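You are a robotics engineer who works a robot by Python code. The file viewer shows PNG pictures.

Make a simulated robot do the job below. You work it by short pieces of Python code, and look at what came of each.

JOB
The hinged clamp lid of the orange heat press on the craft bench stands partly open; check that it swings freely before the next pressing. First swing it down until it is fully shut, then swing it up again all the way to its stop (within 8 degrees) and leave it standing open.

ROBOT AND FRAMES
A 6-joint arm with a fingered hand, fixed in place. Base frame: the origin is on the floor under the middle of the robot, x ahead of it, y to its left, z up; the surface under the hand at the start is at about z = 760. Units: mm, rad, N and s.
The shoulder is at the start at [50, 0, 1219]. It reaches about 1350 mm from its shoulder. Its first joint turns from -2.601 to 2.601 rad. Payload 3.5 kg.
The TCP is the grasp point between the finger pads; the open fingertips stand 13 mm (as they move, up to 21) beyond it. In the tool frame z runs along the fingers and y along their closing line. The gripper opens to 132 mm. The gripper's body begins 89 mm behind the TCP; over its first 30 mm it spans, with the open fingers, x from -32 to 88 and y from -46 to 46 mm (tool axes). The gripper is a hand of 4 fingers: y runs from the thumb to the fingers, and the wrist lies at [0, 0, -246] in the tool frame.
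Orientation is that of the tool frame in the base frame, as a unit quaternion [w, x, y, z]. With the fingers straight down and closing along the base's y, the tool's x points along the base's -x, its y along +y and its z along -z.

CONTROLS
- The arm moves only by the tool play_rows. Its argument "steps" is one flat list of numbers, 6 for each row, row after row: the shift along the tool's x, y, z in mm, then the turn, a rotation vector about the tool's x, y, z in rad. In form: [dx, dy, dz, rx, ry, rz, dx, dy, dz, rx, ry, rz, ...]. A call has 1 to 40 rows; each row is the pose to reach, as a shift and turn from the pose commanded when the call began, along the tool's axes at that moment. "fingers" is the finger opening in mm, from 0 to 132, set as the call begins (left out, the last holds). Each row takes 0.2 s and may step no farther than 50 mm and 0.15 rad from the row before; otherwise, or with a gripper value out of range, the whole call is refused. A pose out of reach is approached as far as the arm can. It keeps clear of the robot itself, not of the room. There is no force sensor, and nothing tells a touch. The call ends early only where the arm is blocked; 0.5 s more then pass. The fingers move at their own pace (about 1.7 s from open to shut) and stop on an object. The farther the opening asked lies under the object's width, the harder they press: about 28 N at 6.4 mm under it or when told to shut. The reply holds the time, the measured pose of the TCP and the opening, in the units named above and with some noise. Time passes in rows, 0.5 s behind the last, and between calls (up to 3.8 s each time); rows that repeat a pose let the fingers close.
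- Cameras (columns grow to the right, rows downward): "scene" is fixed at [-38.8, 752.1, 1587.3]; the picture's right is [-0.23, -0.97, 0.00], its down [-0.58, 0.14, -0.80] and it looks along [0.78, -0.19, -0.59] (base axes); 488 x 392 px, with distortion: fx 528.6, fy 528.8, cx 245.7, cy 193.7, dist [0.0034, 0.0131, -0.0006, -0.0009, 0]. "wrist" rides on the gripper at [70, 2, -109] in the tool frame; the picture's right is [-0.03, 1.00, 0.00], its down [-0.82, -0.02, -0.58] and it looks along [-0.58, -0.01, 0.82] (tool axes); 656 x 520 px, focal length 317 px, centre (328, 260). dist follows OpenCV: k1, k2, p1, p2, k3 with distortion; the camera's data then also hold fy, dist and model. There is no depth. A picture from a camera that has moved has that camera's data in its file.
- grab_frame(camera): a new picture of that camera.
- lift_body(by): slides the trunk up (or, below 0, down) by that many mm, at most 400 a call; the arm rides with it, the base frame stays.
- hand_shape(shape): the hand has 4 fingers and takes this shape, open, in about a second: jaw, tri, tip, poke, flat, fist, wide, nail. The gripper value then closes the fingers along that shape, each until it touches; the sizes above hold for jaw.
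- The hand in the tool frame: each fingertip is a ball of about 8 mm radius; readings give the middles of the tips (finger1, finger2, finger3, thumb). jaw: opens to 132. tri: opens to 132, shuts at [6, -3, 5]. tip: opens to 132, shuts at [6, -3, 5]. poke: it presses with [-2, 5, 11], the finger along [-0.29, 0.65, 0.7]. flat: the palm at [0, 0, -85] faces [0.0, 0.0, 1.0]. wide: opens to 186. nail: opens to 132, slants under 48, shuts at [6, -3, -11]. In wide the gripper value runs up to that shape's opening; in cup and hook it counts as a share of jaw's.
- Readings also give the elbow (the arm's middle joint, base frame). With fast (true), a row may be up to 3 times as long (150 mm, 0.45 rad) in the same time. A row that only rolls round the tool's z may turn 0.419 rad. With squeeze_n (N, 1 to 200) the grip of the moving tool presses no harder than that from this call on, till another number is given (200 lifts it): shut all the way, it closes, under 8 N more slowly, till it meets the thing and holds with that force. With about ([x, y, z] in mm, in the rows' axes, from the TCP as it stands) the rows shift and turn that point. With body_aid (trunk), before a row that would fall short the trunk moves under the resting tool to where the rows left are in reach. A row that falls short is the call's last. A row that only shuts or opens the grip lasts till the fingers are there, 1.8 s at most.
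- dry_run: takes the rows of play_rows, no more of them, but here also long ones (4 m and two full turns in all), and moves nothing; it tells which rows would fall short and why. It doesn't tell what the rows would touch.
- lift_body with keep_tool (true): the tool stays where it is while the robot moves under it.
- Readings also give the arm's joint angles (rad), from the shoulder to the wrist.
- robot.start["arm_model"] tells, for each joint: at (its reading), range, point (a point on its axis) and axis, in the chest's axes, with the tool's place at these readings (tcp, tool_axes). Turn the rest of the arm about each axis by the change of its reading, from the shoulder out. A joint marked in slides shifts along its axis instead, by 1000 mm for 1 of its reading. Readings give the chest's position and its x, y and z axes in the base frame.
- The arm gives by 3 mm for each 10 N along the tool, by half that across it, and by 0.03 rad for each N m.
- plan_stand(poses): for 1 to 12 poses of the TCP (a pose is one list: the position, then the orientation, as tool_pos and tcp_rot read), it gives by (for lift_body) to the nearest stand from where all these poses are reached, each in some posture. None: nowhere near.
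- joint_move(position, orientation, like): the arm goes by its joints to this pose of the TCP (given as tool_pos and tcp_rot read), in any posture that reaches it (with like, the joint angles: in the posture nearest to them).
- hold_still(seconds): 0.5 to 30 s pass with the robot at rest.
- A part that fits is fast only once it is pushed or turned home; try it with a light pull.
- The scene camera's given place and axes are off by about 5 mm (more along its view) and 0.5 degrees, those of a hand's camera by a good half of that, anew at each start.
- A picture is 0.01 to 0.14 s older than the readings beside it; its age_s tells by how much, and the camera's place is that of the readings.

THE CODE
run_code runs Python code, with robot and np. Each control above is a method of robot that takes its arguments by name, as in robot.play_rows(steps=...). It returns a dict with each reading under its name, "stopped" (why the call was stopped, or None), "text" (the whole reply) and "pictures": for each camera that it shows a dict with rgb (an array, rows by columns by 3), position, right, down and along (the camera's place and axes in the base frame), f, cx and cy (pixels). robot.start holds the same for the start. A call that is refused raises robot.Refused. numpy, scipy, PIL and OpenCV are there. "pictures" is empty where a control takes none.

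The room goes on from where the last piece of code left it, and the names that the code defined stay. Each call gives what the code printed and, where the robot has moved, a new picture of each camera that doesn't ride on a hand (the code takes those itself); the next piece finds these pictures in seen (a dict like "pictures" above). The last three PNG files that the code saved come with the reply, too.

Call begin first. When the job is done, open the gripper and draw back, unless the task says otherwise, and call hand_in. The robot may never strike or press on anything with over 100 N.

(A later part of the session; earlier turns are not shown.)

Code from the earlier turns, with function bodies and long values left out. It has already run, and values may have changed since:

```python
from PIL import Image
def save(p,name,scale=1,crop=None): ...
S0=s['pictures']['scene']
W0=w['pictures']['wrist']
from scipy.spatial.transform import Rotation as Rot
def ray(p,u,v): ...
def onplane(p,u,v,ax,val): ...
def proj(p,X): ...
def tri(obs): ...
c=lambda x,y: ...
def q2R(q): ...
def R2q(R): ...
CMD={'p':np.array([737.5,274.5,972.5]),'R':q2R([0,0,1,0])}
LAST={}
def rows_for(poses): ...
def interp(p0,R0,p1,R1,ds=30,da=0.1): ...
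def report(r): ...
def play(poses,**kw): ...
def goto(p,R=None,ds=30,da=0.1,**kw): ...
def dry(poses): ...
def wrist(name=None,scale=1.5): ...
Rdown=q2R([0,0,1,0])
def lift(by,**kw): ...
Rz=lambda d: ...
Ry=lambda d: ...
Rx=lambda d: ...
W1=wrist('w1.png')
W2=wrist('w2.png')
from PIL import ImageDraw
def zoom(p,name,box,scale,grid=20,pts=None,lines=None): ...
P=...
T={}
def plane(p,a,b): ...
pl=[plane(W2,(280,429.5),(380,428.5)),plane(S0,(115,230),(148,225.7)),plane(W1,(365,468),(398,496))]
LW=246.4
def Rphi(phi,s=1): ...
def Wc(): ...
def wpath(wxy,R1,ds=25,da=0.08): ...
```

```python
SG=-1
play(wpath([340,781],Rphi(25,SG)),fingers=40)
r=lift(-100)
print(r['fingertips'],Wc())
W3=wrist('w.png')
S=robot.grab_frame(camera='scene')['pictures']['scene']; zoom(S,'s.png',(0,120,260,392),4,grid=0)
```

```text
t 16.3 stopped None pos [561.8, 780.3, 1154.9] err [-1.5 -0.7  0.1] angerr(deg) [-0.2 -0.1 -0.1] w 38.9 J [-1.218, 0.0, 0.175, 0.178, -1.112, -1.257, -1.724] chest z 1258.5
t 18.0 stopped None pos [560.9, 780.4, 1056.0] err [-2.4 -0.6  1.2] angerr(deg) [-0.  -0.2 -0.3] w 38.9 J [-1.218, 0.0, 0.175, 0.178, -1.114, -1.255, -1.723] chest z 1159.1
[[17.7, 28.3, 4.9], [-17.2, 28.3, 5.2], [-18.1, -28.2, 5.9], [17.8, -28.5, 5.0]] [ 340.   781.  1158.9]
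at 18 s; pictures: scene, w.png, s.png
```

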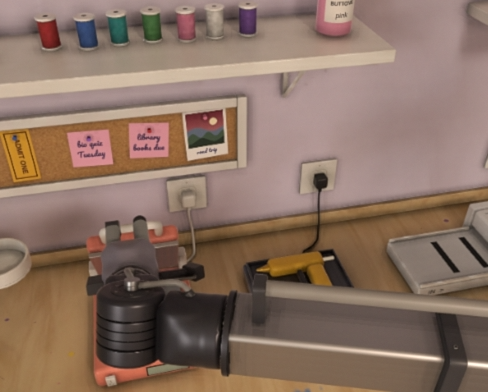

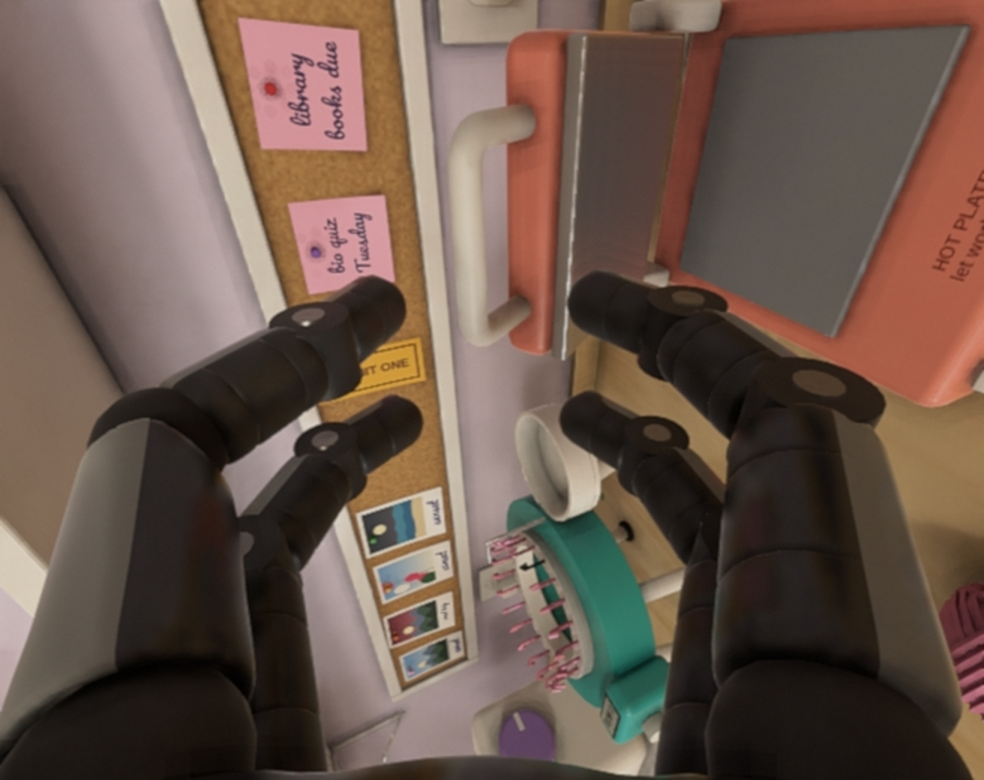

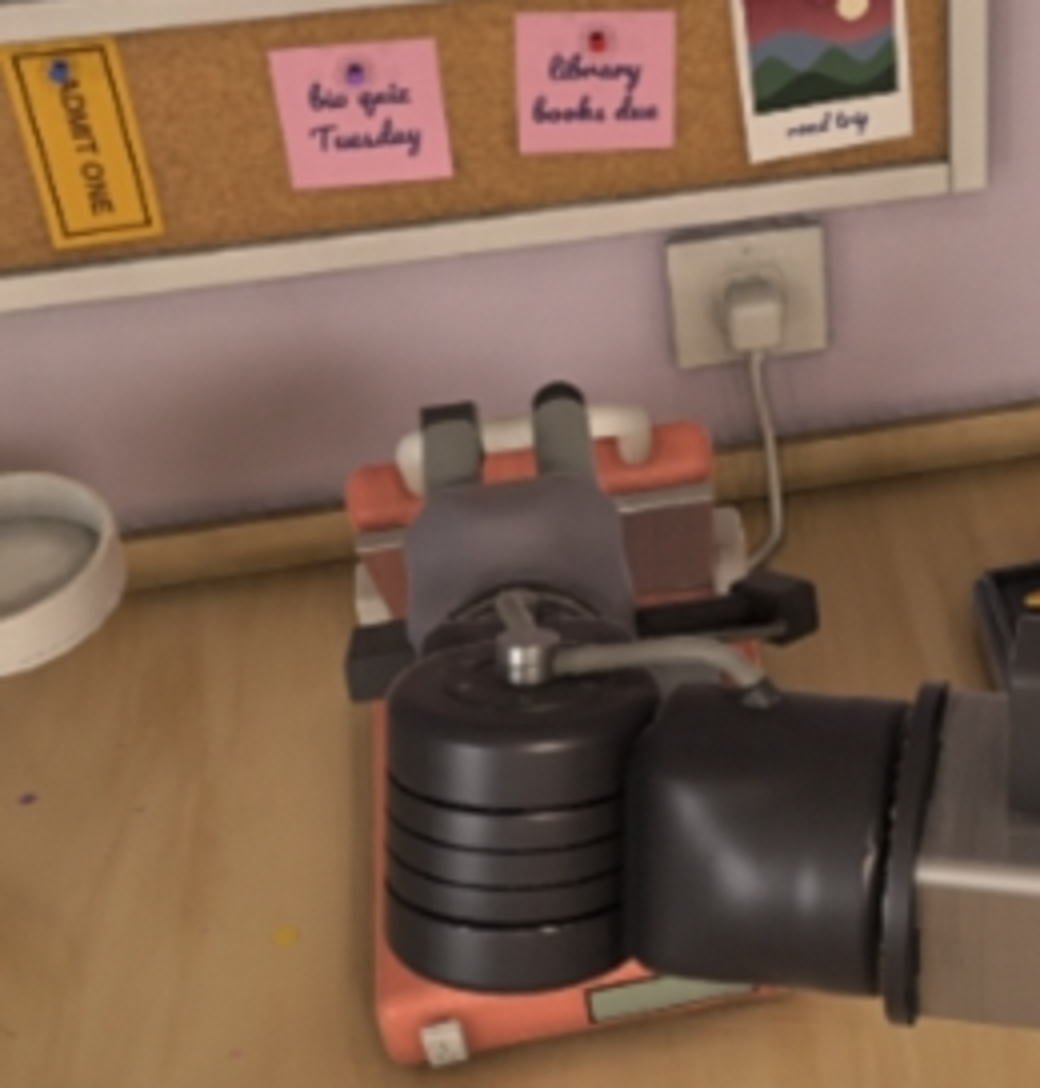

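```python
def tool_pt(p,r,u,v,xt):
    R=q2R(r['tcp_rot']);o,d=ray(p,u,v);o=R.inv().apply(o-np.array(r['tool_pos']));d=R.inv().apply(d)
    return o+d*(xt-o[0])/d[0]
r3=r
for n,uv,xt in [('dist +y',(687,298),27),('mid +y',(818,383),28),('dist -y',(308,317),27),('far dist +y',(658,433),-9),('far dist -y',(322,440),-9),('tip+y',(598,300),18),('tip-y',(376,304),18)]:
    print(n,tool_pt(W3,r3,uv[0]/1.5,uv[1]/1.5,xt))
r4=play([(CMD['p'],CMD['R'])]*5,fingers=4)
print(r4['fingertips'])
W4=wrist('w.png')
zoom(W3,'a.png',(280,0,480,260),5)
```

```text
dist +y [ 27.   42.6 -16.3]
mid +y [ 28.   51.1 -49.8]
dist -y [ 27.  -36.2 -21.3]
far dist +y [ -9.   42.4 -17.8]
far dist -y [ -9.  -42.6 -18.1]
tip+y [18.  28.3  3.2]
tip-y [ 18.  -28.7   3.7]
t 20.1 stopped None pos [560.9, 780.6, 1055.8] err [-2.4 -0.4  1. ] angerr(deg) [-0.1 -0.2 -0.2] w 3.3 J [-1.218, 0.0, 0.175, 0.178, -1.114, -1.255, -1.723] chest z 1159.1
[[17.8, 10.3, 5.4], [-18.3, 10.6, 5.3], [-18.2, -10.3, 4.5], [17.8, -10.6, 5.0]]
at 20 s; pictures: scene, w.png, a.png
```

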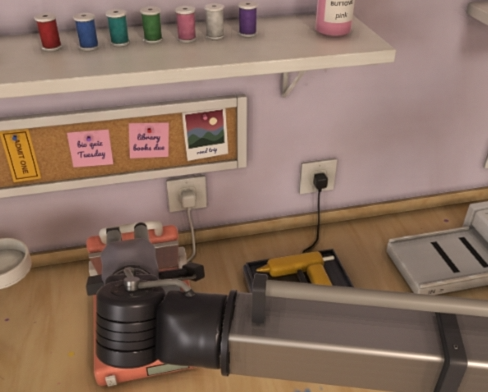

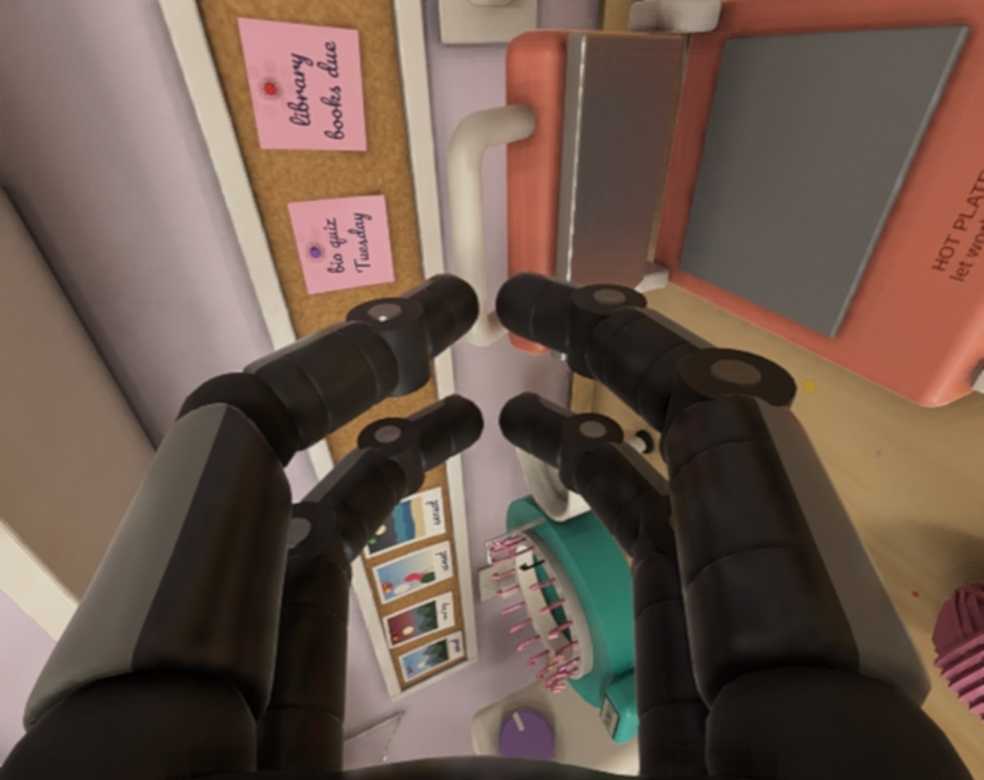

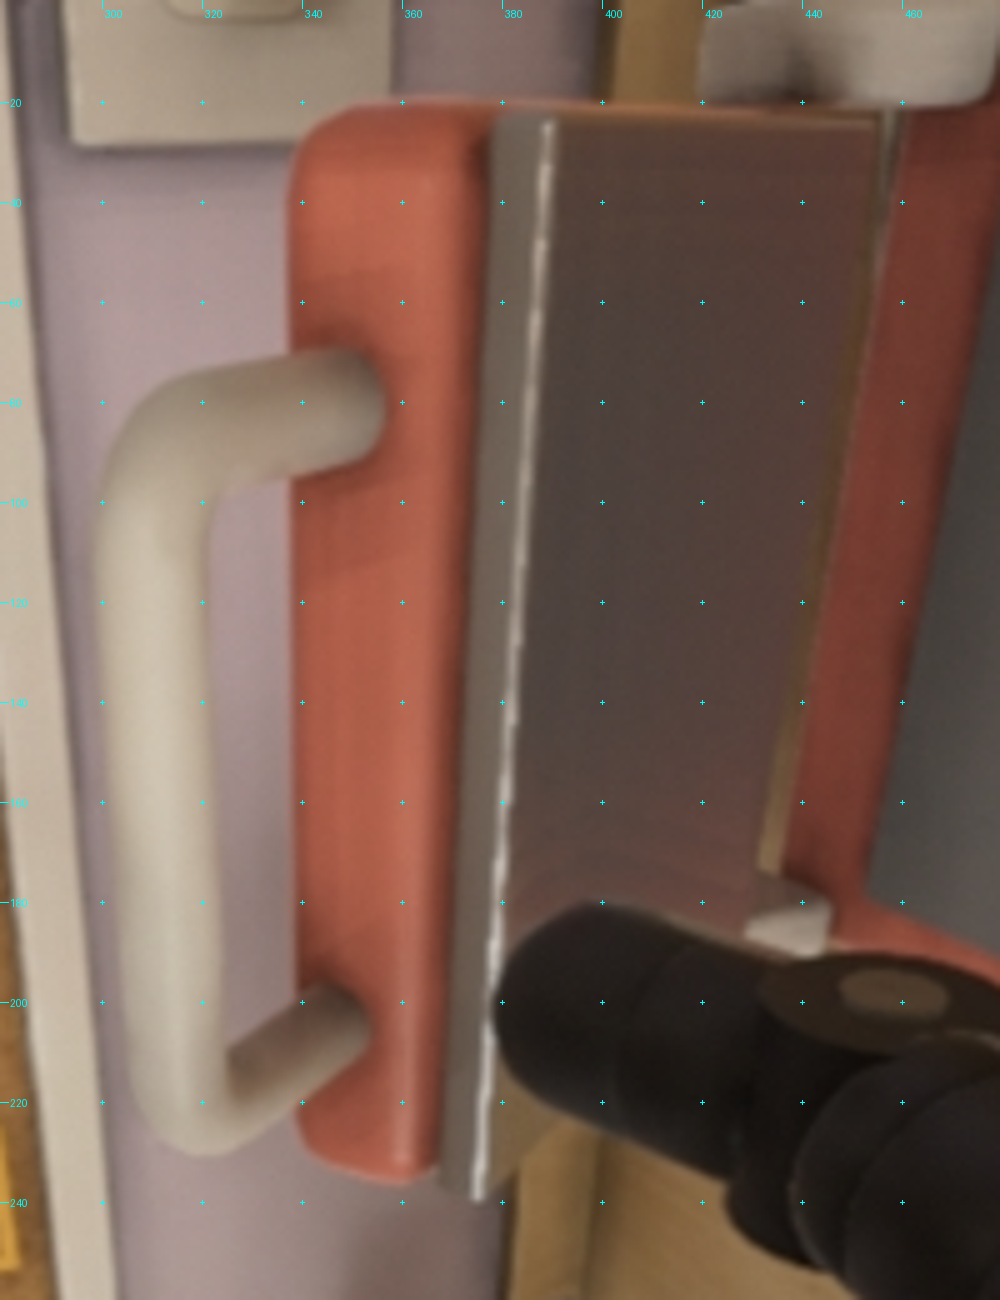

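```python
for n,uv,xt in [('dist +y',(609,296),27),('mid +y',(735,372),28),('dist -y',(385,313),27),('far dist +y',(593,429),-9),('far dist -y',(386,434),-9),('far mid -y',(297,532),-8)]:
    print(n,tool_pt(W4,r4,uv[0]/1.5,uv[1]/1.5,xt))
add={'platFR':(390,23.5),'platFL':(375.5,239.5),'platBR':(454,25),'legR':(347,82),'legL':(346,205),'padFR':(968/1.5,27/1.5),'padFL':(835/1.5,335/1.5),'padBR':(727/1.5,39/1.5),'padBL':(681/1.5,267/1.5)}
for k,uv in add.items():
    o=[a for a in P[k] if a[0] is not S0]+[(W3,*uv)]
    X,res=tri(o);T[k]=X;print(k,X,res)
pl=[plane(W2,(280,429.5),(380,428.5)),plane(W3,(310,120),(313.5,190)),plane(W1,(365,468),(398,496))]
for y in (760,781,810):
    A=np.array([[n[0],n[2]] for n,_ in pl]);b=np.array([d-n[1]*y for n,d in pl])
    s=np.linalg.lstsq(A,b,rcond=None)[0];print(y,s,A@s-b)
print('ticket pin/board', tri([(W3,270/1.5,89/1.5),(S0,373/2.5,325/2.5)]), tri([(W3,315/1.5,252/1.5),(S0,221/2.5,346/2.5)]))
print('note corner',tri([(W3,367/1.5,151/1.5),(S0,325/2.5,396/2.5)]))
```

```text
dist +y [ 27.   26.6 -14.5]
mid +y [ 28.   39.9 -46.4]
dist -y [ 27.  -20.5 -20.1]
far dist +y [ -9.   26.5 -15.7]
far dist -y [ -9.  -26.6 -16. ]
far mid -y [ -8.  -38.9 -47.2]
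platFR [663.7 704.4 966.5] [array([ 0.7, -1.5]), array([ 1. , -1.5]), array([-3.7, -0.4])]
platFL [663.6 856.7 966.2] [array([ 0.7, -1.8]), array([ 1.6, -0.8]), array([-2.5, -1.4])]
platBR [736.5 704.2 848.7] [array([ 0.5, -0.8]), array([ 0.5, -0.7]), array([-2. , -0.2])]
legR [681.3 735.6 985.8] [array([ 0.8, -2. ]), array([ 1. , -0.2]), array([-2.5, -0.6])]
legL [679.5 825.6 986.4] [array([ 0.8, -1.3]), array([ 1.7, -0.3]), array([-1.6, -1.5])]
padFR [610.3 705.4 808.7] [array([ 1.1, -1.4]), array([ 0.9, -1.5]), array([-6.8, -0.4])]
padFL [609.9 854.4 808.4] [array([ 0.7, -1. ]), array([ 0.7, -1.9]), array([-4.4, -1.3])]
padBR [740.3 705.2 809.2] [array([ 0.9, -1.4]), array([ 0.7, -0.9]), array([-3.4, -0.4])]
padBL [741.9 855.8 806.7] [array([ 0.5, -1.1]), array([ 0.5, -1.4]), array([-2.9, -0.5])]
760 [ 661.5 1021.4] [-1.   0.8  0.2]
781 [ 662.2 1021.1] [-0.9  0.7  0.2]
810 [ 663.2 1020.8] [-0.8  0.6  0.2]
ticket pin/board (array([ 879.3,  726. , 1076.2]), [array([0.4, 1. ]), array([ 0.5, -0.1])]) (array([ 880.6,  841.6, 1072.5]), [array([0.4, 0.5]), array([ 0.3, -0.2])])
note corner (array([ 882.7,  770.4, 1015.5]), [array([0.4, 0.8]), array([ 0.4, -0.2])])
at 20 s; pictures: none, as the robot has not moved
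```

```python
play(wpath([330,700],Rz(110)*Rdown),fingers=100)
Wa=wrist('wa.png')
play(wpath([330,500],Rz(60)*Rdown))
Wb=wrist('wb.png')
```

```text
t 23.6 stopped None pos [328.2, 700.7, 912.6] err [-1.8  0.7  0.1] angerr(deg) [ 0.1 -0.1  0.2] w 97.9 J [-1.194, 0.0, 0.134, 0.138, -0.002, -1.569, -2.3] chest z 1159.6
t 26.3 stopped None pos [329.5, 499.0, 912.7] err [-0.5 -1.   0.2] angerr(deg) [ 0.1  0.2 -0.2] w 97.9 J [-1.059, 0.0, 0.044, 0.047, 0.003, -1.569, -1.557] chest z 1159.5
at 26 s; pictures: scene, wa.png, wb.png
```

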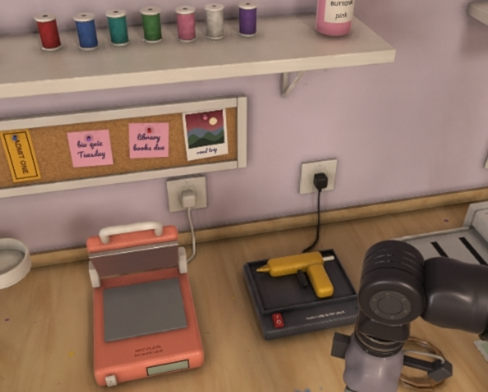

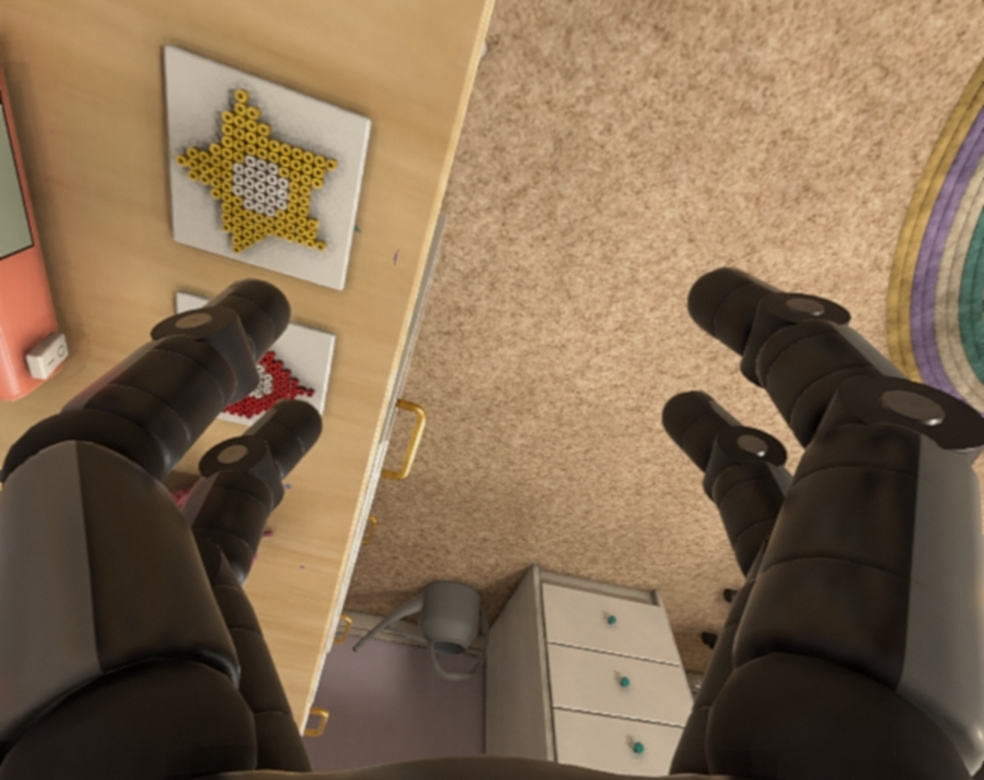

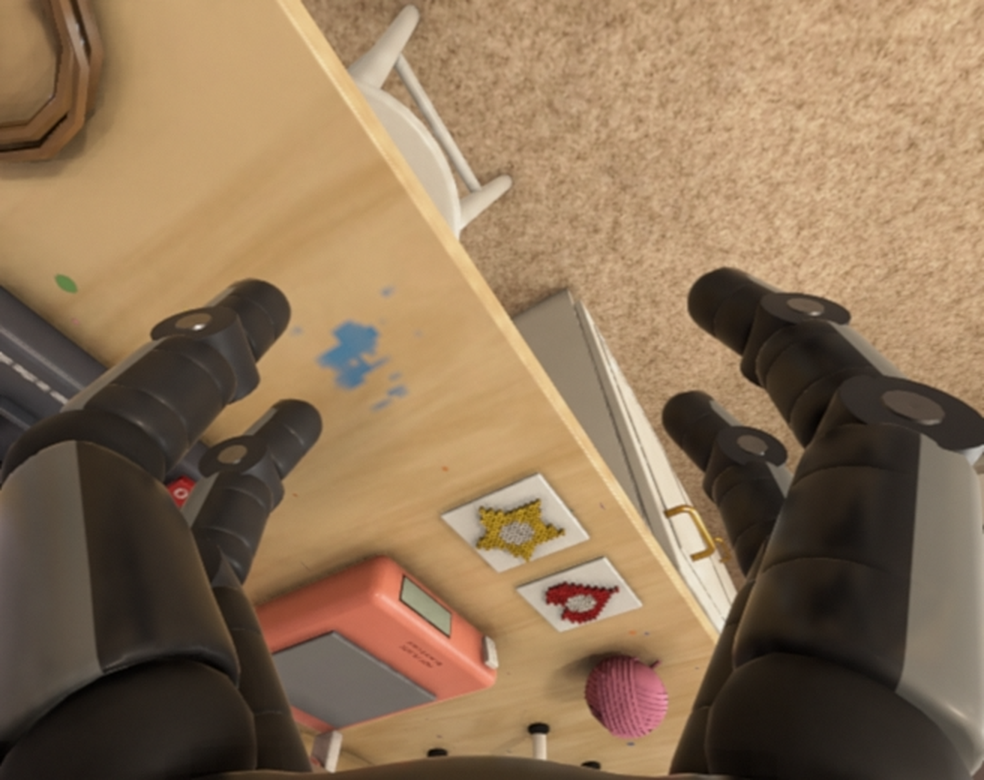

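```python
from scipy.optimize import least_squares
OBS={k:list(v) for k,v in P.items()}
for k,uv in add.items(): OBS[k].append((W3,*uv))
OBS['pin1']=[(W3,270/1.5-.17,89/1.5-.17),(S0,373/2.5-.3,325/2.5-.3)]
OBS['plug']=[(S0,801/2.5-.3,452/2.5-.3),(W0,654/1.5,512/1.5)]
OBS['stick']=[(S0,834/2.5-.3,645/2.5-.3),(W0,673/1.5,187/1.5)]
OBS['starA']=[(Wa,165/1.5,45/1.5),(Wb,441/1.5,516/1.5),(W1,680/1.5,204/1.5),(W2,315/1.5,92/1.5)]
OBS['starB']=[(Wa,371/1.5,120/1.5),(Wb,539/1.5,474/1.5),(W1,810/1.5,129/1.5)]
OBS['starC']=[(Wa,174/1.5,240/1.5),(Wb,498/1.5,571/1.5),(W1,715/1.5,300/1.5),(W2,456/1.5,88/1.5)]
keys=list(OBS)
def corr(p,c):
    M=np.c_[p['right'],p['down'],p['along']]
    M2=M@Rot.from_rotvec(c[:3]).as_matrix()
    q=dict(p);q['right'],q['down'],q['along']=M2.T;q['position']=np.array(p['position'])+M@c[3:6];return q
def f(x):
    cw,cs=x[:6],x[6:12];out=[cw[:3]/0.005,cw[3:]/3,cs[:3]/0.009,cs[3:]/5]
    for i,k in enumerate(keys):
        X=x[12+3*i:15+3*i]
        for p,u,v in OBS[k]:
            out.append((proj(corr(p,cs if p is S0 else cw),X)-[u,v])/(0.6 if p is S0 else 1.0))
    return np.concatenate(out)
x0=np.r_[np.zeros(12),np.concatenate([tri(OBS[k])[0] for k in keys])]
sol=least_squares(f,x0,loss='soft_l1');x=sol.x
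CW,CS=x[:6],x[6:12]
print(np.degrees(CW[:3]).round(2).tolist(),CW[3:],np.degrees(CS[:3]).round(2).tolist(),CS[3:],np.sqrt(np.mean(sol.fun**2)))
for i,k in enumerate(keys): T[k]=x[12+3*i:15+3*i];print(k,T[k])
pl=[plane(corr(W2,CW),(280,429.5),(380,428.5)),plane(corr(W3,CW),(310,120),(313.5,190)),plane(corr(W1,CW),(365,468),(398,496)),plane(corr(S0,CS),(115,230),(148,225.7))]
A=np.array([[n[0],n[2]] for n,_ in pl]);b=np.array([d-n[1]*781 for n,d in pl])
s=np.linalg.lstsq(A,b,rcond=None)[0];print('bar',s,A@s-b)
play(wpath([320,781],Rz(60)*Rdown),fingers=30)
play(wpath([340,781],Rphi(14,SG)))
```

```text
[0.13, -0.08, 0.02] [ 1.1 -2.   3.2] [0.06, 0.06, -0.45] [2.  0.9 2.1] 0.5734619787517892
padFR [610.4 705.4 805.9]
padFL [610.6 854.1 805.6]
padBR [740.4 705.1 805.8]
padBL [742.2 855.2 803.7]
platFR [663.6 704.6 963.5]
platFL [663.4 855.9 963.2]
platFRtop [669.3 704.4 967.5]
platBR [736.3 704.1 845.4]
legR [681.1 735.5 982.8]
legL [679.6 825.2 983.3]
blockR_fronttop [749.9 692.2 855.1]
yellowdot [636.3 921.4 756.3]
pin1 [ 880.   724.4 1074.4]
plug [873.1 360.3 902.5]
stick [728.2 373.4 802.9]
starA [483.8 675.4 763.1]
starB [394.8 675.  762.5]
starC [484.4 764.5 762. ]
bar [ 654.8 1021.9] [ 0.1 -0.3 -0.8 -0.9]
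t 29.2 stopped None pos [318.8, 781.3, 913.0] err [-1.2  0.3  0.5] angerr(deg) [0.1 0.2 0. ] w 29.0 J [-1.237, 0.0, 0.171, 0.175, 0.003, -1.571, -1.381] chest z 1159.5
t 33.3 stopped None pos [576.9, 781.3, 1099.1] err [-2.2  0.3 -0.2] angerr(deg) [-0.1 -0.3 -0.1] w 29.1 J [-1.218, 0.0, 0.175, 0.178, -1.316, -1.23, -1.66] chest z 1157.9
at 33 s; pictures: scene
```

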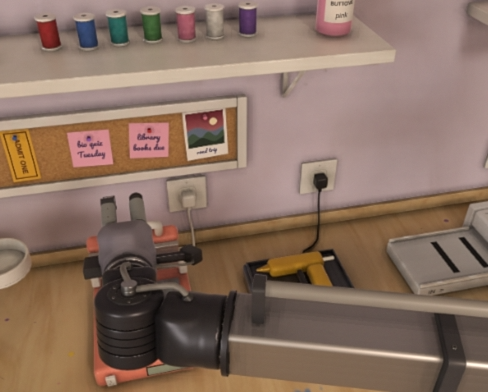

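```python
YC=780.3
lift(-50)
def pose_at(x,z,y=None,off=0.0):
    # point (0,0,off) of the tool at (x,z); slope follows from the trunk's height
    wz=Wc()[2]; phi=np.degrees(np.arcsin((wz-z)/(LW+off))); R=Rphi(phi,SG)
    return (np.array([x,YC if y is None else y,z])-R.apply([0,0,off]),R)
def phi_now(): return np.degrees(np.arcsin(-CMD['R'].apply([0,0,1])[2]))
def line_to(x,z,off=0.0,ds=10,**kw):
    p0=CMD['p']+CMD['R'].apply([0,0,off]); n=int(max(1,np.ceil(np.hypot(x-p0[0],z-p0[2])/ds)))
    return play([pose_at(p0[0]+(x-p0[0])*k/n,p0[2]+(z-p0[2])*k/n,off=off) for k in range(1,n+1)],**kw)
r5=line_to(620,1035)
print(phi_now())
W5=wrist()
def barlines(bx,bz,rad=7): 
    return [[(bx,y,bz) for y in (745,780,815)]]
zoom(corr(W5,CW),'a.png',(180,0,500,330),3.5,lines=barlines(656,1021),pts=[T['legR'],T['legL'],T['platFR'],T['platFL']])
```

```text
t 34.3 stopped None pos [578.0, 780.5, 1047.8] err [-1.1 -0.5 -1.5] angerr(deg) [-0.  -0.2 -0.1] w 29.1 J [-1.218, 0.0, 0.175, 0.178, -1.314, -1.23, -1.66] chest z 1107.7
t 36.3 stopped None pos [619.5, 780.4, 1033.3] err [-0.5  0.1 -1.7] angerr(deg) [-0.1  0.6 -0. ] w 29.1 J [-1.166, 0.0, 0.183, 0.187, -1.234, -1.189, -1.7] chest z 1110.1
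17.45272800250755
at 36 s; pictures: scene, a.png
```

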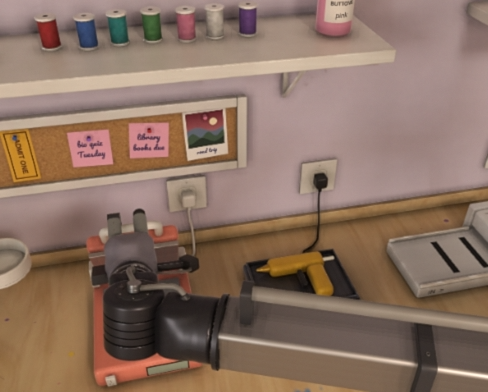

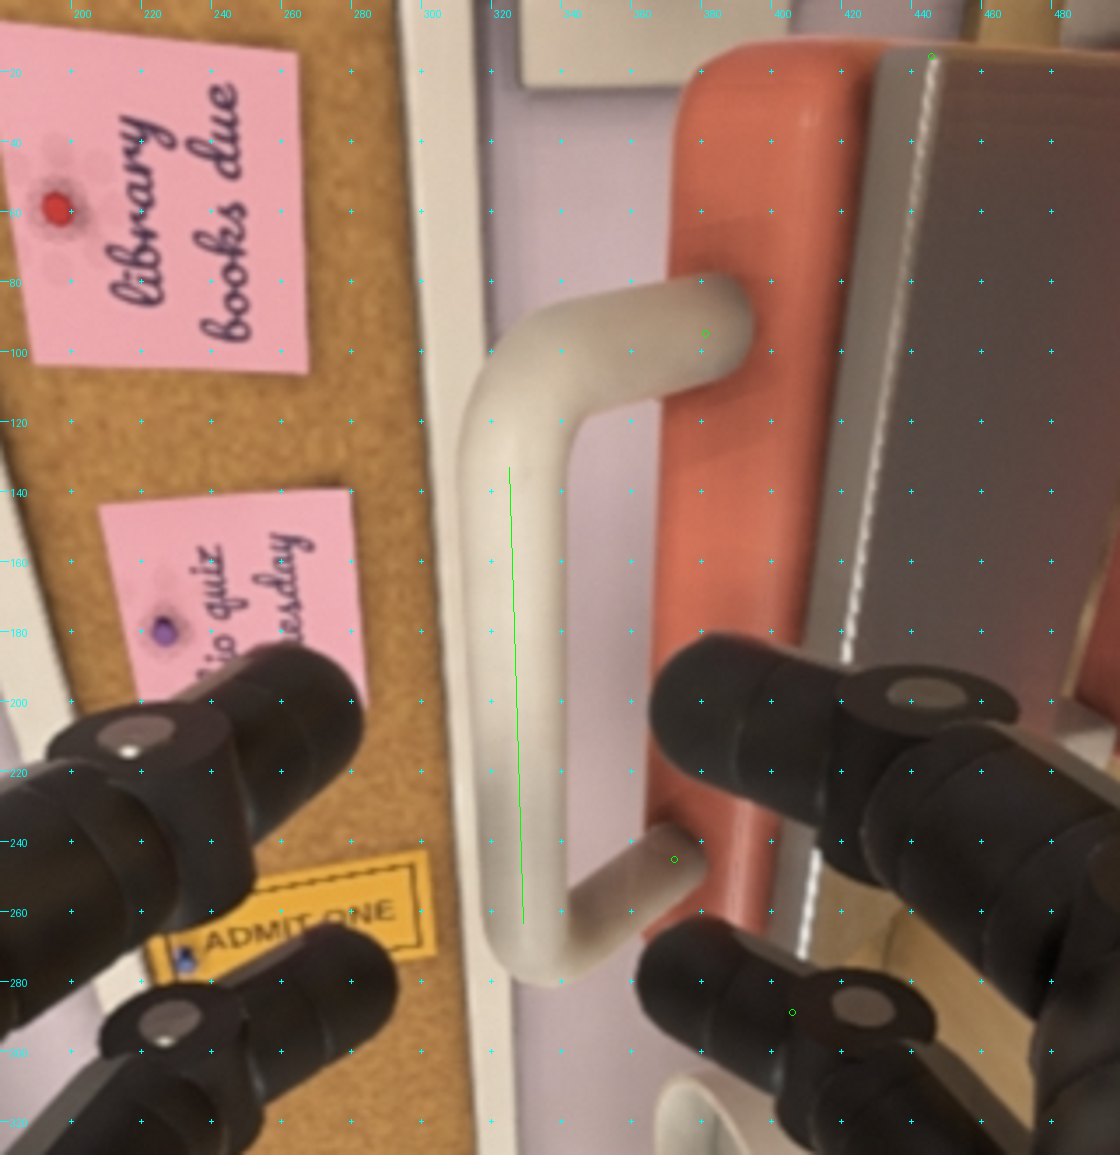

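```python
OFF=-12.0
r=line_to(656,1021.5,off=OFF,ds=6)
print(phi_now())
W6=wrist()
zoom(corr(W6,CW),'a.png',(160,0,560,420),2.8,lines=barlines(656,1021),pts=[T['legR'],T['legL'],T['platFR'],T['platFL']])
```

```text
t 38.5 stopped None pos [664.6, 780.3, 1015.3] err [-2.5  0.  -1.7] angerr(deg) [ 0.  -0.2 -0.3] w 29.1 J [-1.112, 0.0, 0.194, 0.197, -1.15, -1.15, -1.752] chest z 1108.5
21.892535091775937
at 38 s; pictures: scene, a.png
```

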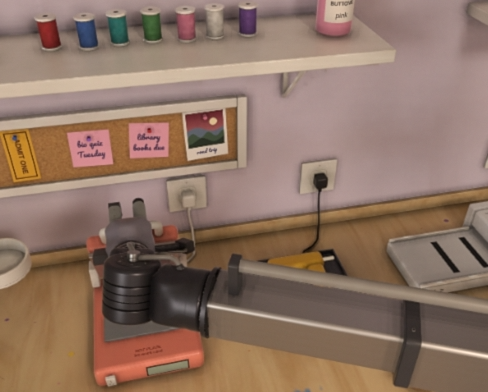

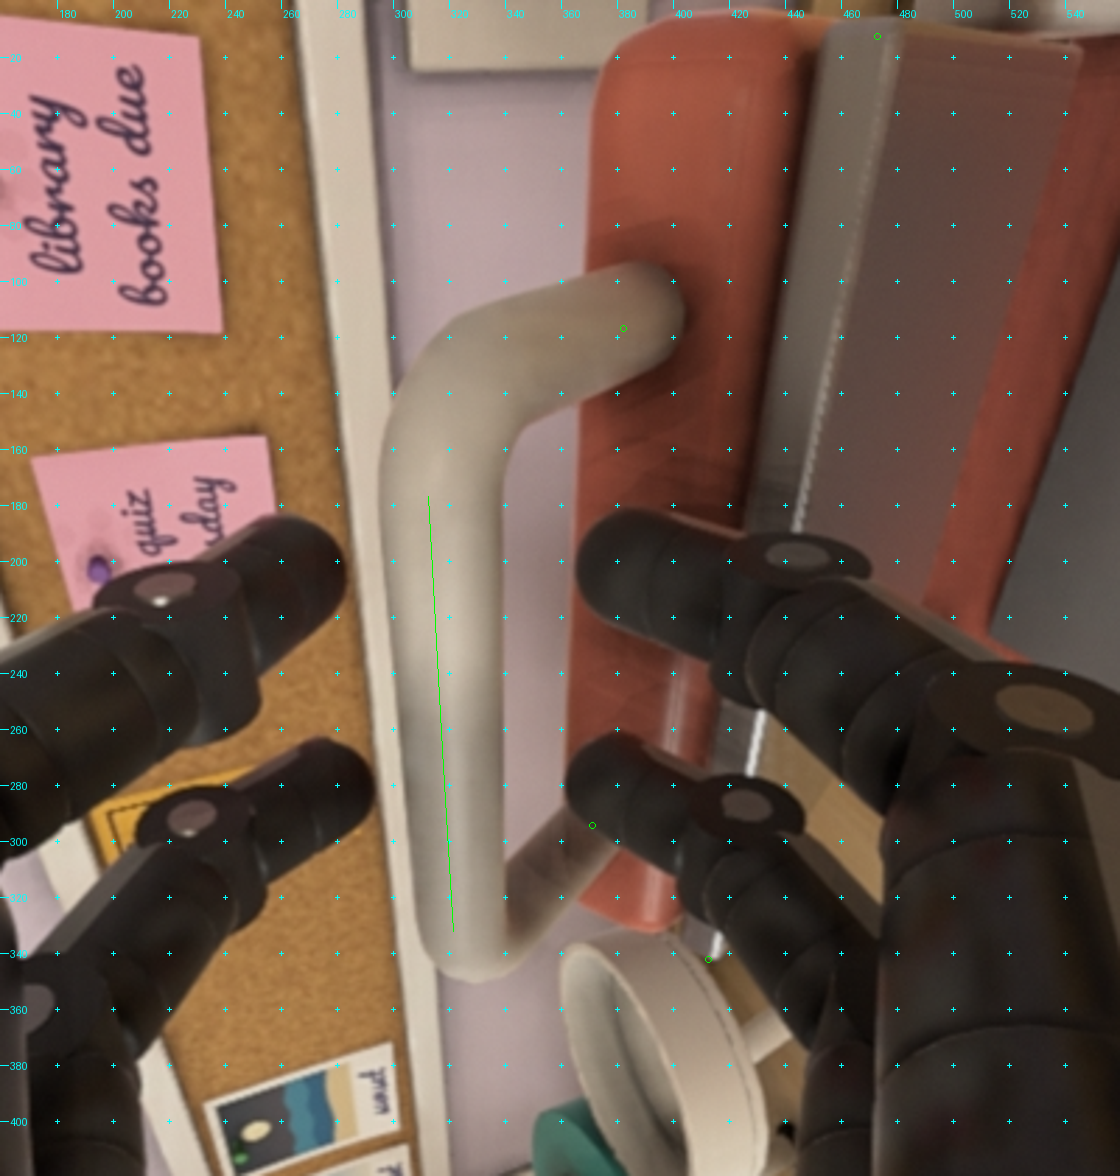

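```python
def bar_from_edges(p,L,R,rad=7.0):
    p=corr(p,CW); ang=[]
    for pts in (L,R):
        a=[]
        for u,v in pts:
            o,d=ray(p,u,v); a.append(np.arctan2(d[2],d[0]))
        ang.append(np.mean(a))
    m=np.mean(ang);h=abs(ang[0]-ang[1])/2;D=rad/np.sin(h)
    return np.array([o[0]+D*np.cos(m),o[2]+D*np.sin(m)]),D
print(bar_from_edges(W3,[(298.5,120),(302,170)],[(321.5,120),(322.7,170)]))
print(bar_from_edges(W5,[(311,140),(315.5,220)],[(342,140),(341.7,220)]))
print(bar_from_edges(W6,[(295.5,180),(303.5,280)],[(339.3,180),(339.3,280)]))
def intool(X,r=None):
    r=r or LAST['r']; return q2R(r['tcp_rot']).inv().apply(np.array(X)-r['tool_pos'])
print(intool([656,780,1021]))
r=play([(CMD['p'],CMD['R'])]*4,fingers=5,squeeze_n=15)
print(r['fingertips'])
W7=wrist()
zoom(corr(W7,CW),'a.png',(160,0,560,420),2.8,lines=barlines(656,1021),pts=[T['legR'],T['legL'],T['platFR'],T['platFL']])
```

```text
(array([ 658.6, 1020.6]), np.float64(209.98405820627204))
(array([ 660.2, 1019.2]), np.float64(150.03169188194298))
(array([ 657.7, 1019. ]), np.float64(98.00723507059045))
[  0.3  -2.1 -10.1]
t 40.8 stopped None pos [664.7, 780.2, 1015.6] err [-2.4 -0.1 -1.4] angerr(deg) [ 0.   0.1 -0.2] w 4.2 J [-1.112, 0.0, 0.194, 0.197, -1.152, -1.148, -1.752] chest z 1108.5
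[[17.9, 9.2, 5.0], [-18.0, 9.2, 4.6], [-17.2, -8.0, 3.7], [18.5, -9.2, 4.9]]
at 41 s; pictures: scene, a.png
```

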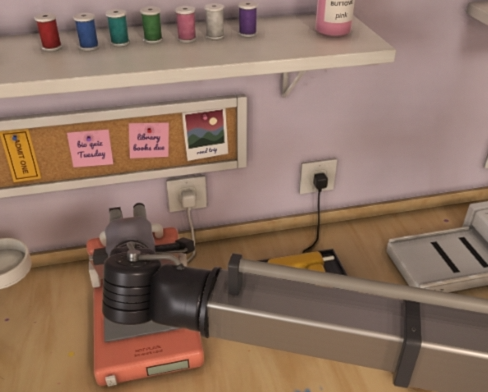

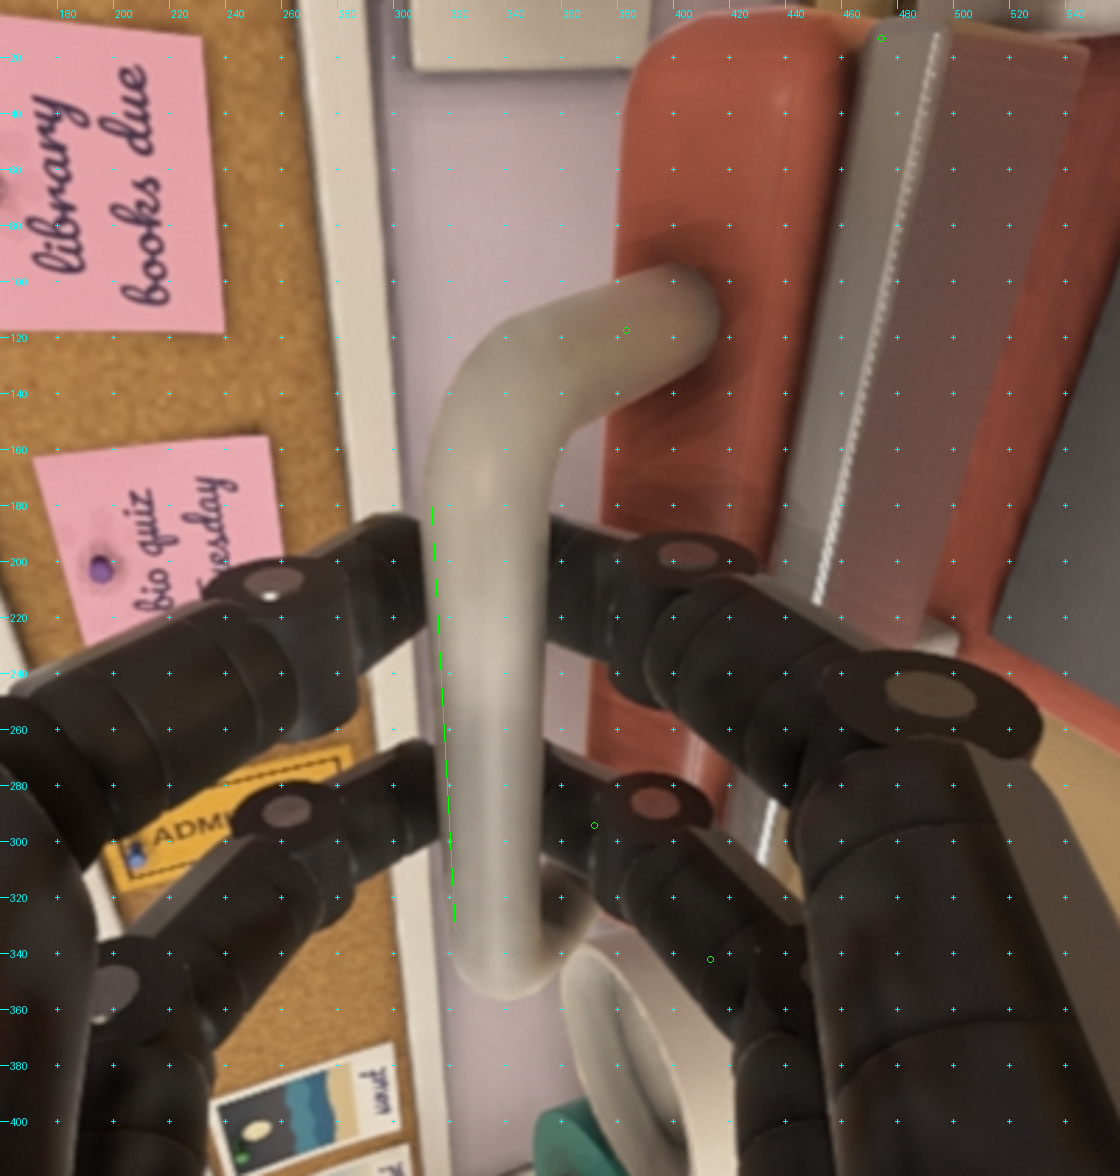

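```python
b,D=bar_from_edges(W7,[(311.5,190),(317.5,300)],[(355.5,190),(353,300)]);print(b,intool([b[0],780,b[1]]))
H=np.array([773.,833.]);RB=220.
Bof=lambda th:H+RB*np.array([-np.cos(np.radians(th)),np.sin(np.radians(th))])
thof=lambda b:(np.degrees(np.arctan2(b[1]-H[1],H[0]-b[0])),np.hypot(*(np.array(b)-H)))
print(thof(b))
def cage(): 
    c=CMD['p']+CMD['R'].apply([0,0,OFF]); return c[[0,2]]
def cage_meas():
    r=LAST['r'];c=np.array(r['tool_pos'])+q2R(r['tcp_rot']).apply([0,0,OFF]); return c[[0,2]]
import io,contextlib
def quiet(fn,*a,**k):
    s=io.StringIO()
    with contextlib.redirect_stdout(s): r=fn(*a,**k)
    if r['stopped'] or 'out of reach' in r['text']: print(s.getvalue(),r['text'])
    return r
def stair(th1,tol=4.5,maxd=3.5):
    th=thof(cage())[0]; sg=np.sign(th1-th); ths=[th]
    while abs(ths[-1]-th1)>1e-6:
        t=np.radians(ths[-1]); d=min(maxd,np.degrees(tol/max(1e-3,abs(np.sin(t)*np.cos(t)))/RB))
        ths.append(th1 if abs(th1-ths[-1])<=d*1.2 else ths[-1]+sg*d)
    for a,b in zip(ths[:-1],ths[1:]):
        xm=(Bof(a)[0]+Bof(b)[0])/2
        r=quiet(goto,CMD['p']+[xm-cage()[0],0,0],ds=4)
        if r['stopped']: return r
        r=quiet(lift,Bof(b)[1]-cage()[1])
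        e=np.array(r['tool_pos'])-CMD['p']
        print(round(b,1),'cage',cage_meas(),'err',e,'w',r['width'],'tips y',[t[1] for t in r['fingertips']])
        if r['stopped'] or np.linalg.norm(e)>8: return r
    return quiet(goto,CMD['p']+[Bof(th1)[0]-cage()[0],0,0],ds=4)
def lidpts(th):
    a=np.radians(th-58.2); out=[]
    for k in ('legR','legL','platFR','platFL','platBR'):
        d=T[k][[0,2]]-H; d=np.array([d[0]*np.cos(a)+d[1]*np.sin(a),-d[0]*np.sin(a)+d[1]*np.cos(a)])+H
        out.append([d[0],T[k][1],d[1]])
    return out
def view(th,name='a.png',box=(160,0,656,420),sc=2.4):
    W=wrist(); zoom(corr(W,CW),name,box,sc,lines=barlines(*Bof(th)),pts=lidpts(th)+[T[k] for k in ('padFR','padFL','padBR','padBL')]); return W
r=stair(40)
W8=view(40)
```

```text
[ 653.  1015.7] [  0.2   4.3 -10.9]
(np.float64(56.70431133936918), np.float64(218.55869650560638))
55.6 cage [ 650.5 1013.3] err [-2.3  1.1 -1.2] w 5.3 tips y [11.4, 11.1, -9.2, -10.2]
53.0 cage [ 644.2 1008.4] err [-0.5  0.2 -0.4] w 5.3 tips y [11.4, 11.1, -9.2, -10.2]
50.6 cage [ 636.1 1002.5] err [-1.  -0.4 -0.5] w 5.3 tips y [10.4, 11.1, -9.2, -10.2]
48.2 cage [627.8 996.3] err [-2.1 -0.9 -0.8] w 5.2 tips y [11.3, 11.1, -9.2, -10.2]
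45.9 cage [621.1 990.6] err [-2.   1.5 -0.3] w 5.5 tips y [9.2, 9.5, -9.2, -10.2]
43.5 cage [615.  983.6] err [-1.6 -0.5 -0.9] w 5.3 tips y [9.3, 10.6, -9.2, -10.2]
41.2 cage [608.4 977.6] err [-2.   0.5 -0.2] w 5.1 tips y [8.9, 8.7, -9.2, -10.2]
40 cage [604.1 973.5] err [-1.9 -0.6 -0.9] w 5.9 tips y [9.3, 11.5, -9.2, -10.2]
at 55 s; pictures: scene, a.png
```

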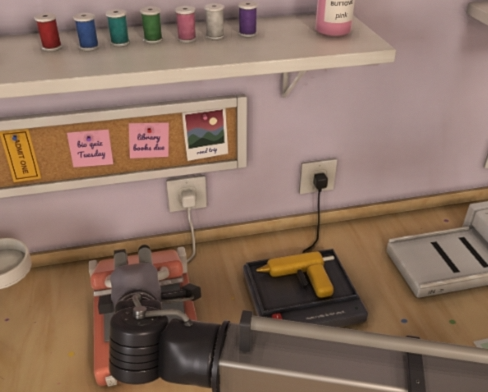

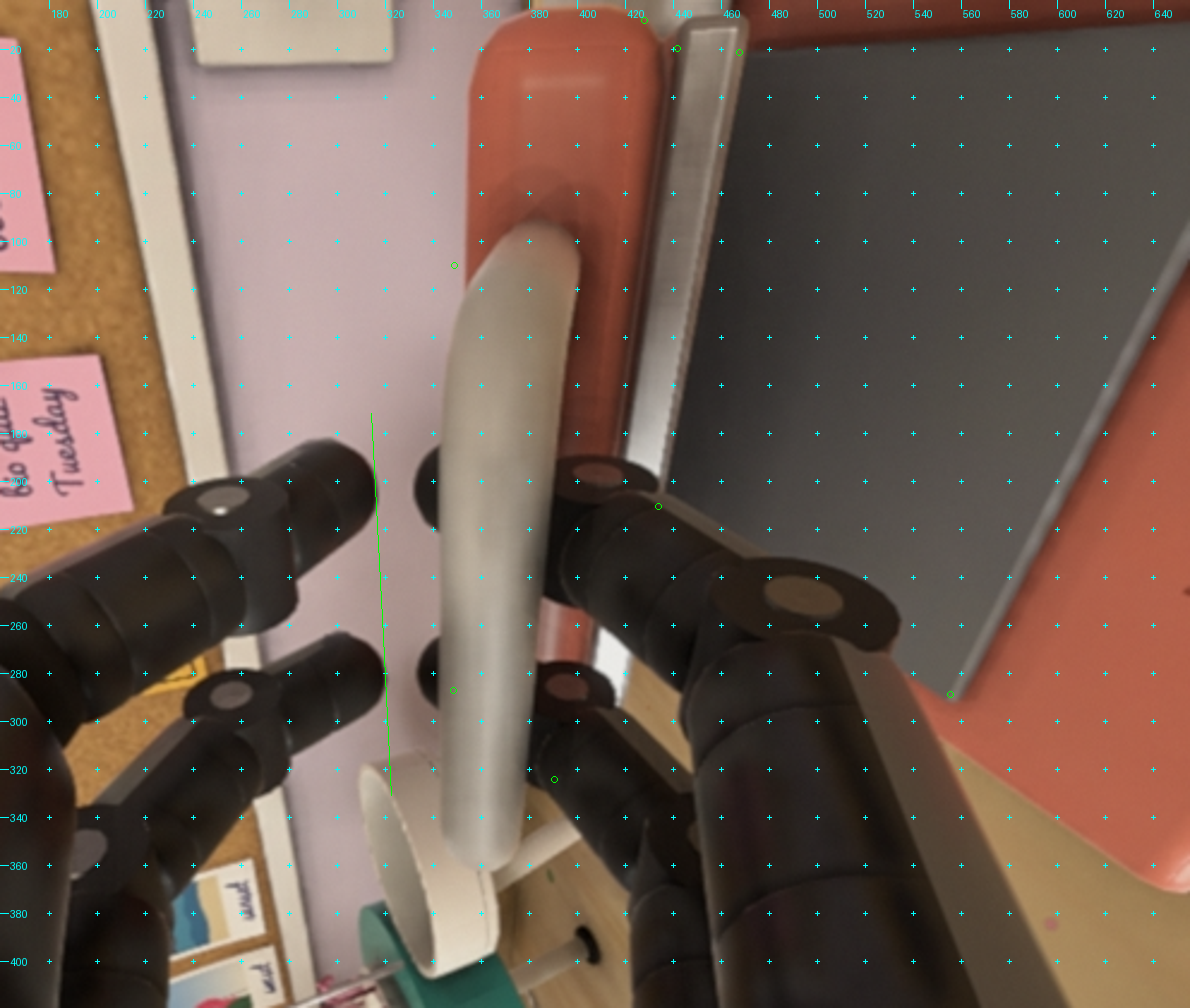

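```python
b,D=bar_from_edges(W8,[(342.5,190),(343.5,300)],[(391,190),(380.5,300)]);print(b,intool([b[0],780,b[1]]),thof(b))
r=stair(15)
W9=view(11.5)
```

```text
[593.7 962. ] [ -0.3  14.7 -16.7] (np.float64(35.72665945954908), np.float64(220.84936620788892))
37.6 cage [599.4 967.6] err [-2.2  1.4  0.3] w 5.8 tips y [9.2, 9.1, -9.2, -10.2]
35.2 cage [594.9 960.7] err [-1.1  0.5  0.9] w 5.6 tips y [9.8, 10.0, -9.2, -10.2]
32.7 cage [588.8 952.7] err [-1.8  0.6  0.8] w 5.4 tips y [10.2, 10.5, -9.2, -10.2]
30.1 cage [584.  943.5] err [-1.3  1.   0. ] w 5.8 tips y [9.0, 9.1, -9.2, -10.2]
27.4 cage [577.5 934.3] err [-2.8 -0.4 -0.1] w 5.2 tips y [9.0, 11.0, -9.2, -10.2]
24.6 cage [571.8 924.6] err [-3.6  0.2  0.1] w 5.5 tips y [10.4, 11.2, -9.2, -10.2]
21.5 cage [566.  913.2] err [-4.6  1.2 -0.3] w 5.5 tips y [10.2, 10.0, -9.2, -10.2]
18.0 cage [561.9 900.9] err [-4.2  1.1 -0.2] w 5.9 tips y [11.4, 10.3, -9.2, -10.2]
15 cage [558.6 890.3] err [-3.6 -0.7  0.3] w 5.4 tips y [9.8, 10.6, -9.2, -10.2]
at 69 s; pictures: scene, a.png
```

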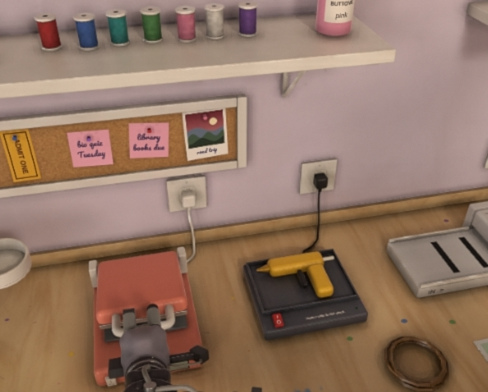

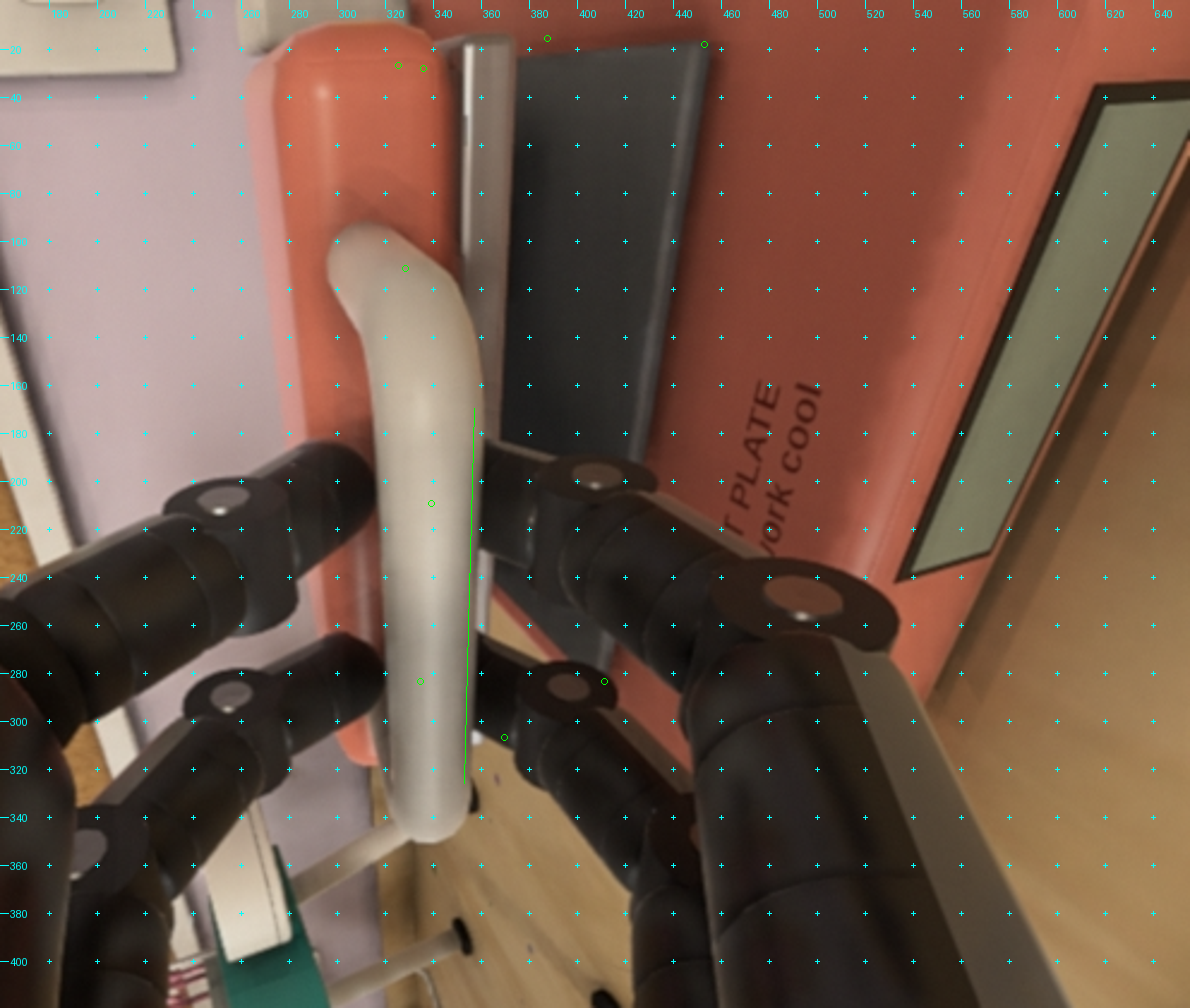

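```python
b,D=bar_from_edges(W9,[(315.5,190),(321,300)],[(361,190),(357,300)]);print(b,intool([b[0],780,b[1]]),thof(b))
c9=corr(W9,CW);c0=corr(S0,CS)
print(tri([(c9,615.5,35),(c0,188.2,358.8),(corr(W2,CW),254,140)]),tri([(c9,532,242),(c0,145.8,366.6),(corr(W2,CW),329,138)]))
r=stair(3.5,maxd=2.5)
W10=view(2)
```

```text
[555.  884.4] [ -0.1   6.7 -14. ] (np.float64(13.280161998771682), np.float64(223.95192076498807))
(array([549.4, 712.4, 792. ]), [array([ 0.4, -1.2]), array([-0.2,  0.1]), array([-0.2,  0. ])]) (array([548.2, 786.7, 794.9]), [array([-0.3, -1.3]), array([-0.3, -0.1]), array([-0. , -0.7])])
12.5 cage [556.9 880.9] err [-2.5  0.4  0.3] w 6.1 tips y [9.4, 9.9, -9.2, -10.2]
10.0 cage [553.9 869.9] err [-3.4  1.1 -1.3] w 5.9 tips y [10.0, 11.0, -9.2, -10.2]
7.5 cage [553.4 861. ] err [-2.2  0.9 -0.7] w 5.4 tips y [10.5, 11.0, -9.2, -10.2]
5.0 cage [552.3 851.5] err [-2.1  0.1 -0.7] w 6.0 tips y [10.5, 11.0, -9.2, -10.2]
3.5 cage [549.7 847.1] err [-4.   0.   0.6] w 5.8 tips y [9.8, 9.8, -9.2, -11.2]
at 76 s; pictures: scene, a.png
```

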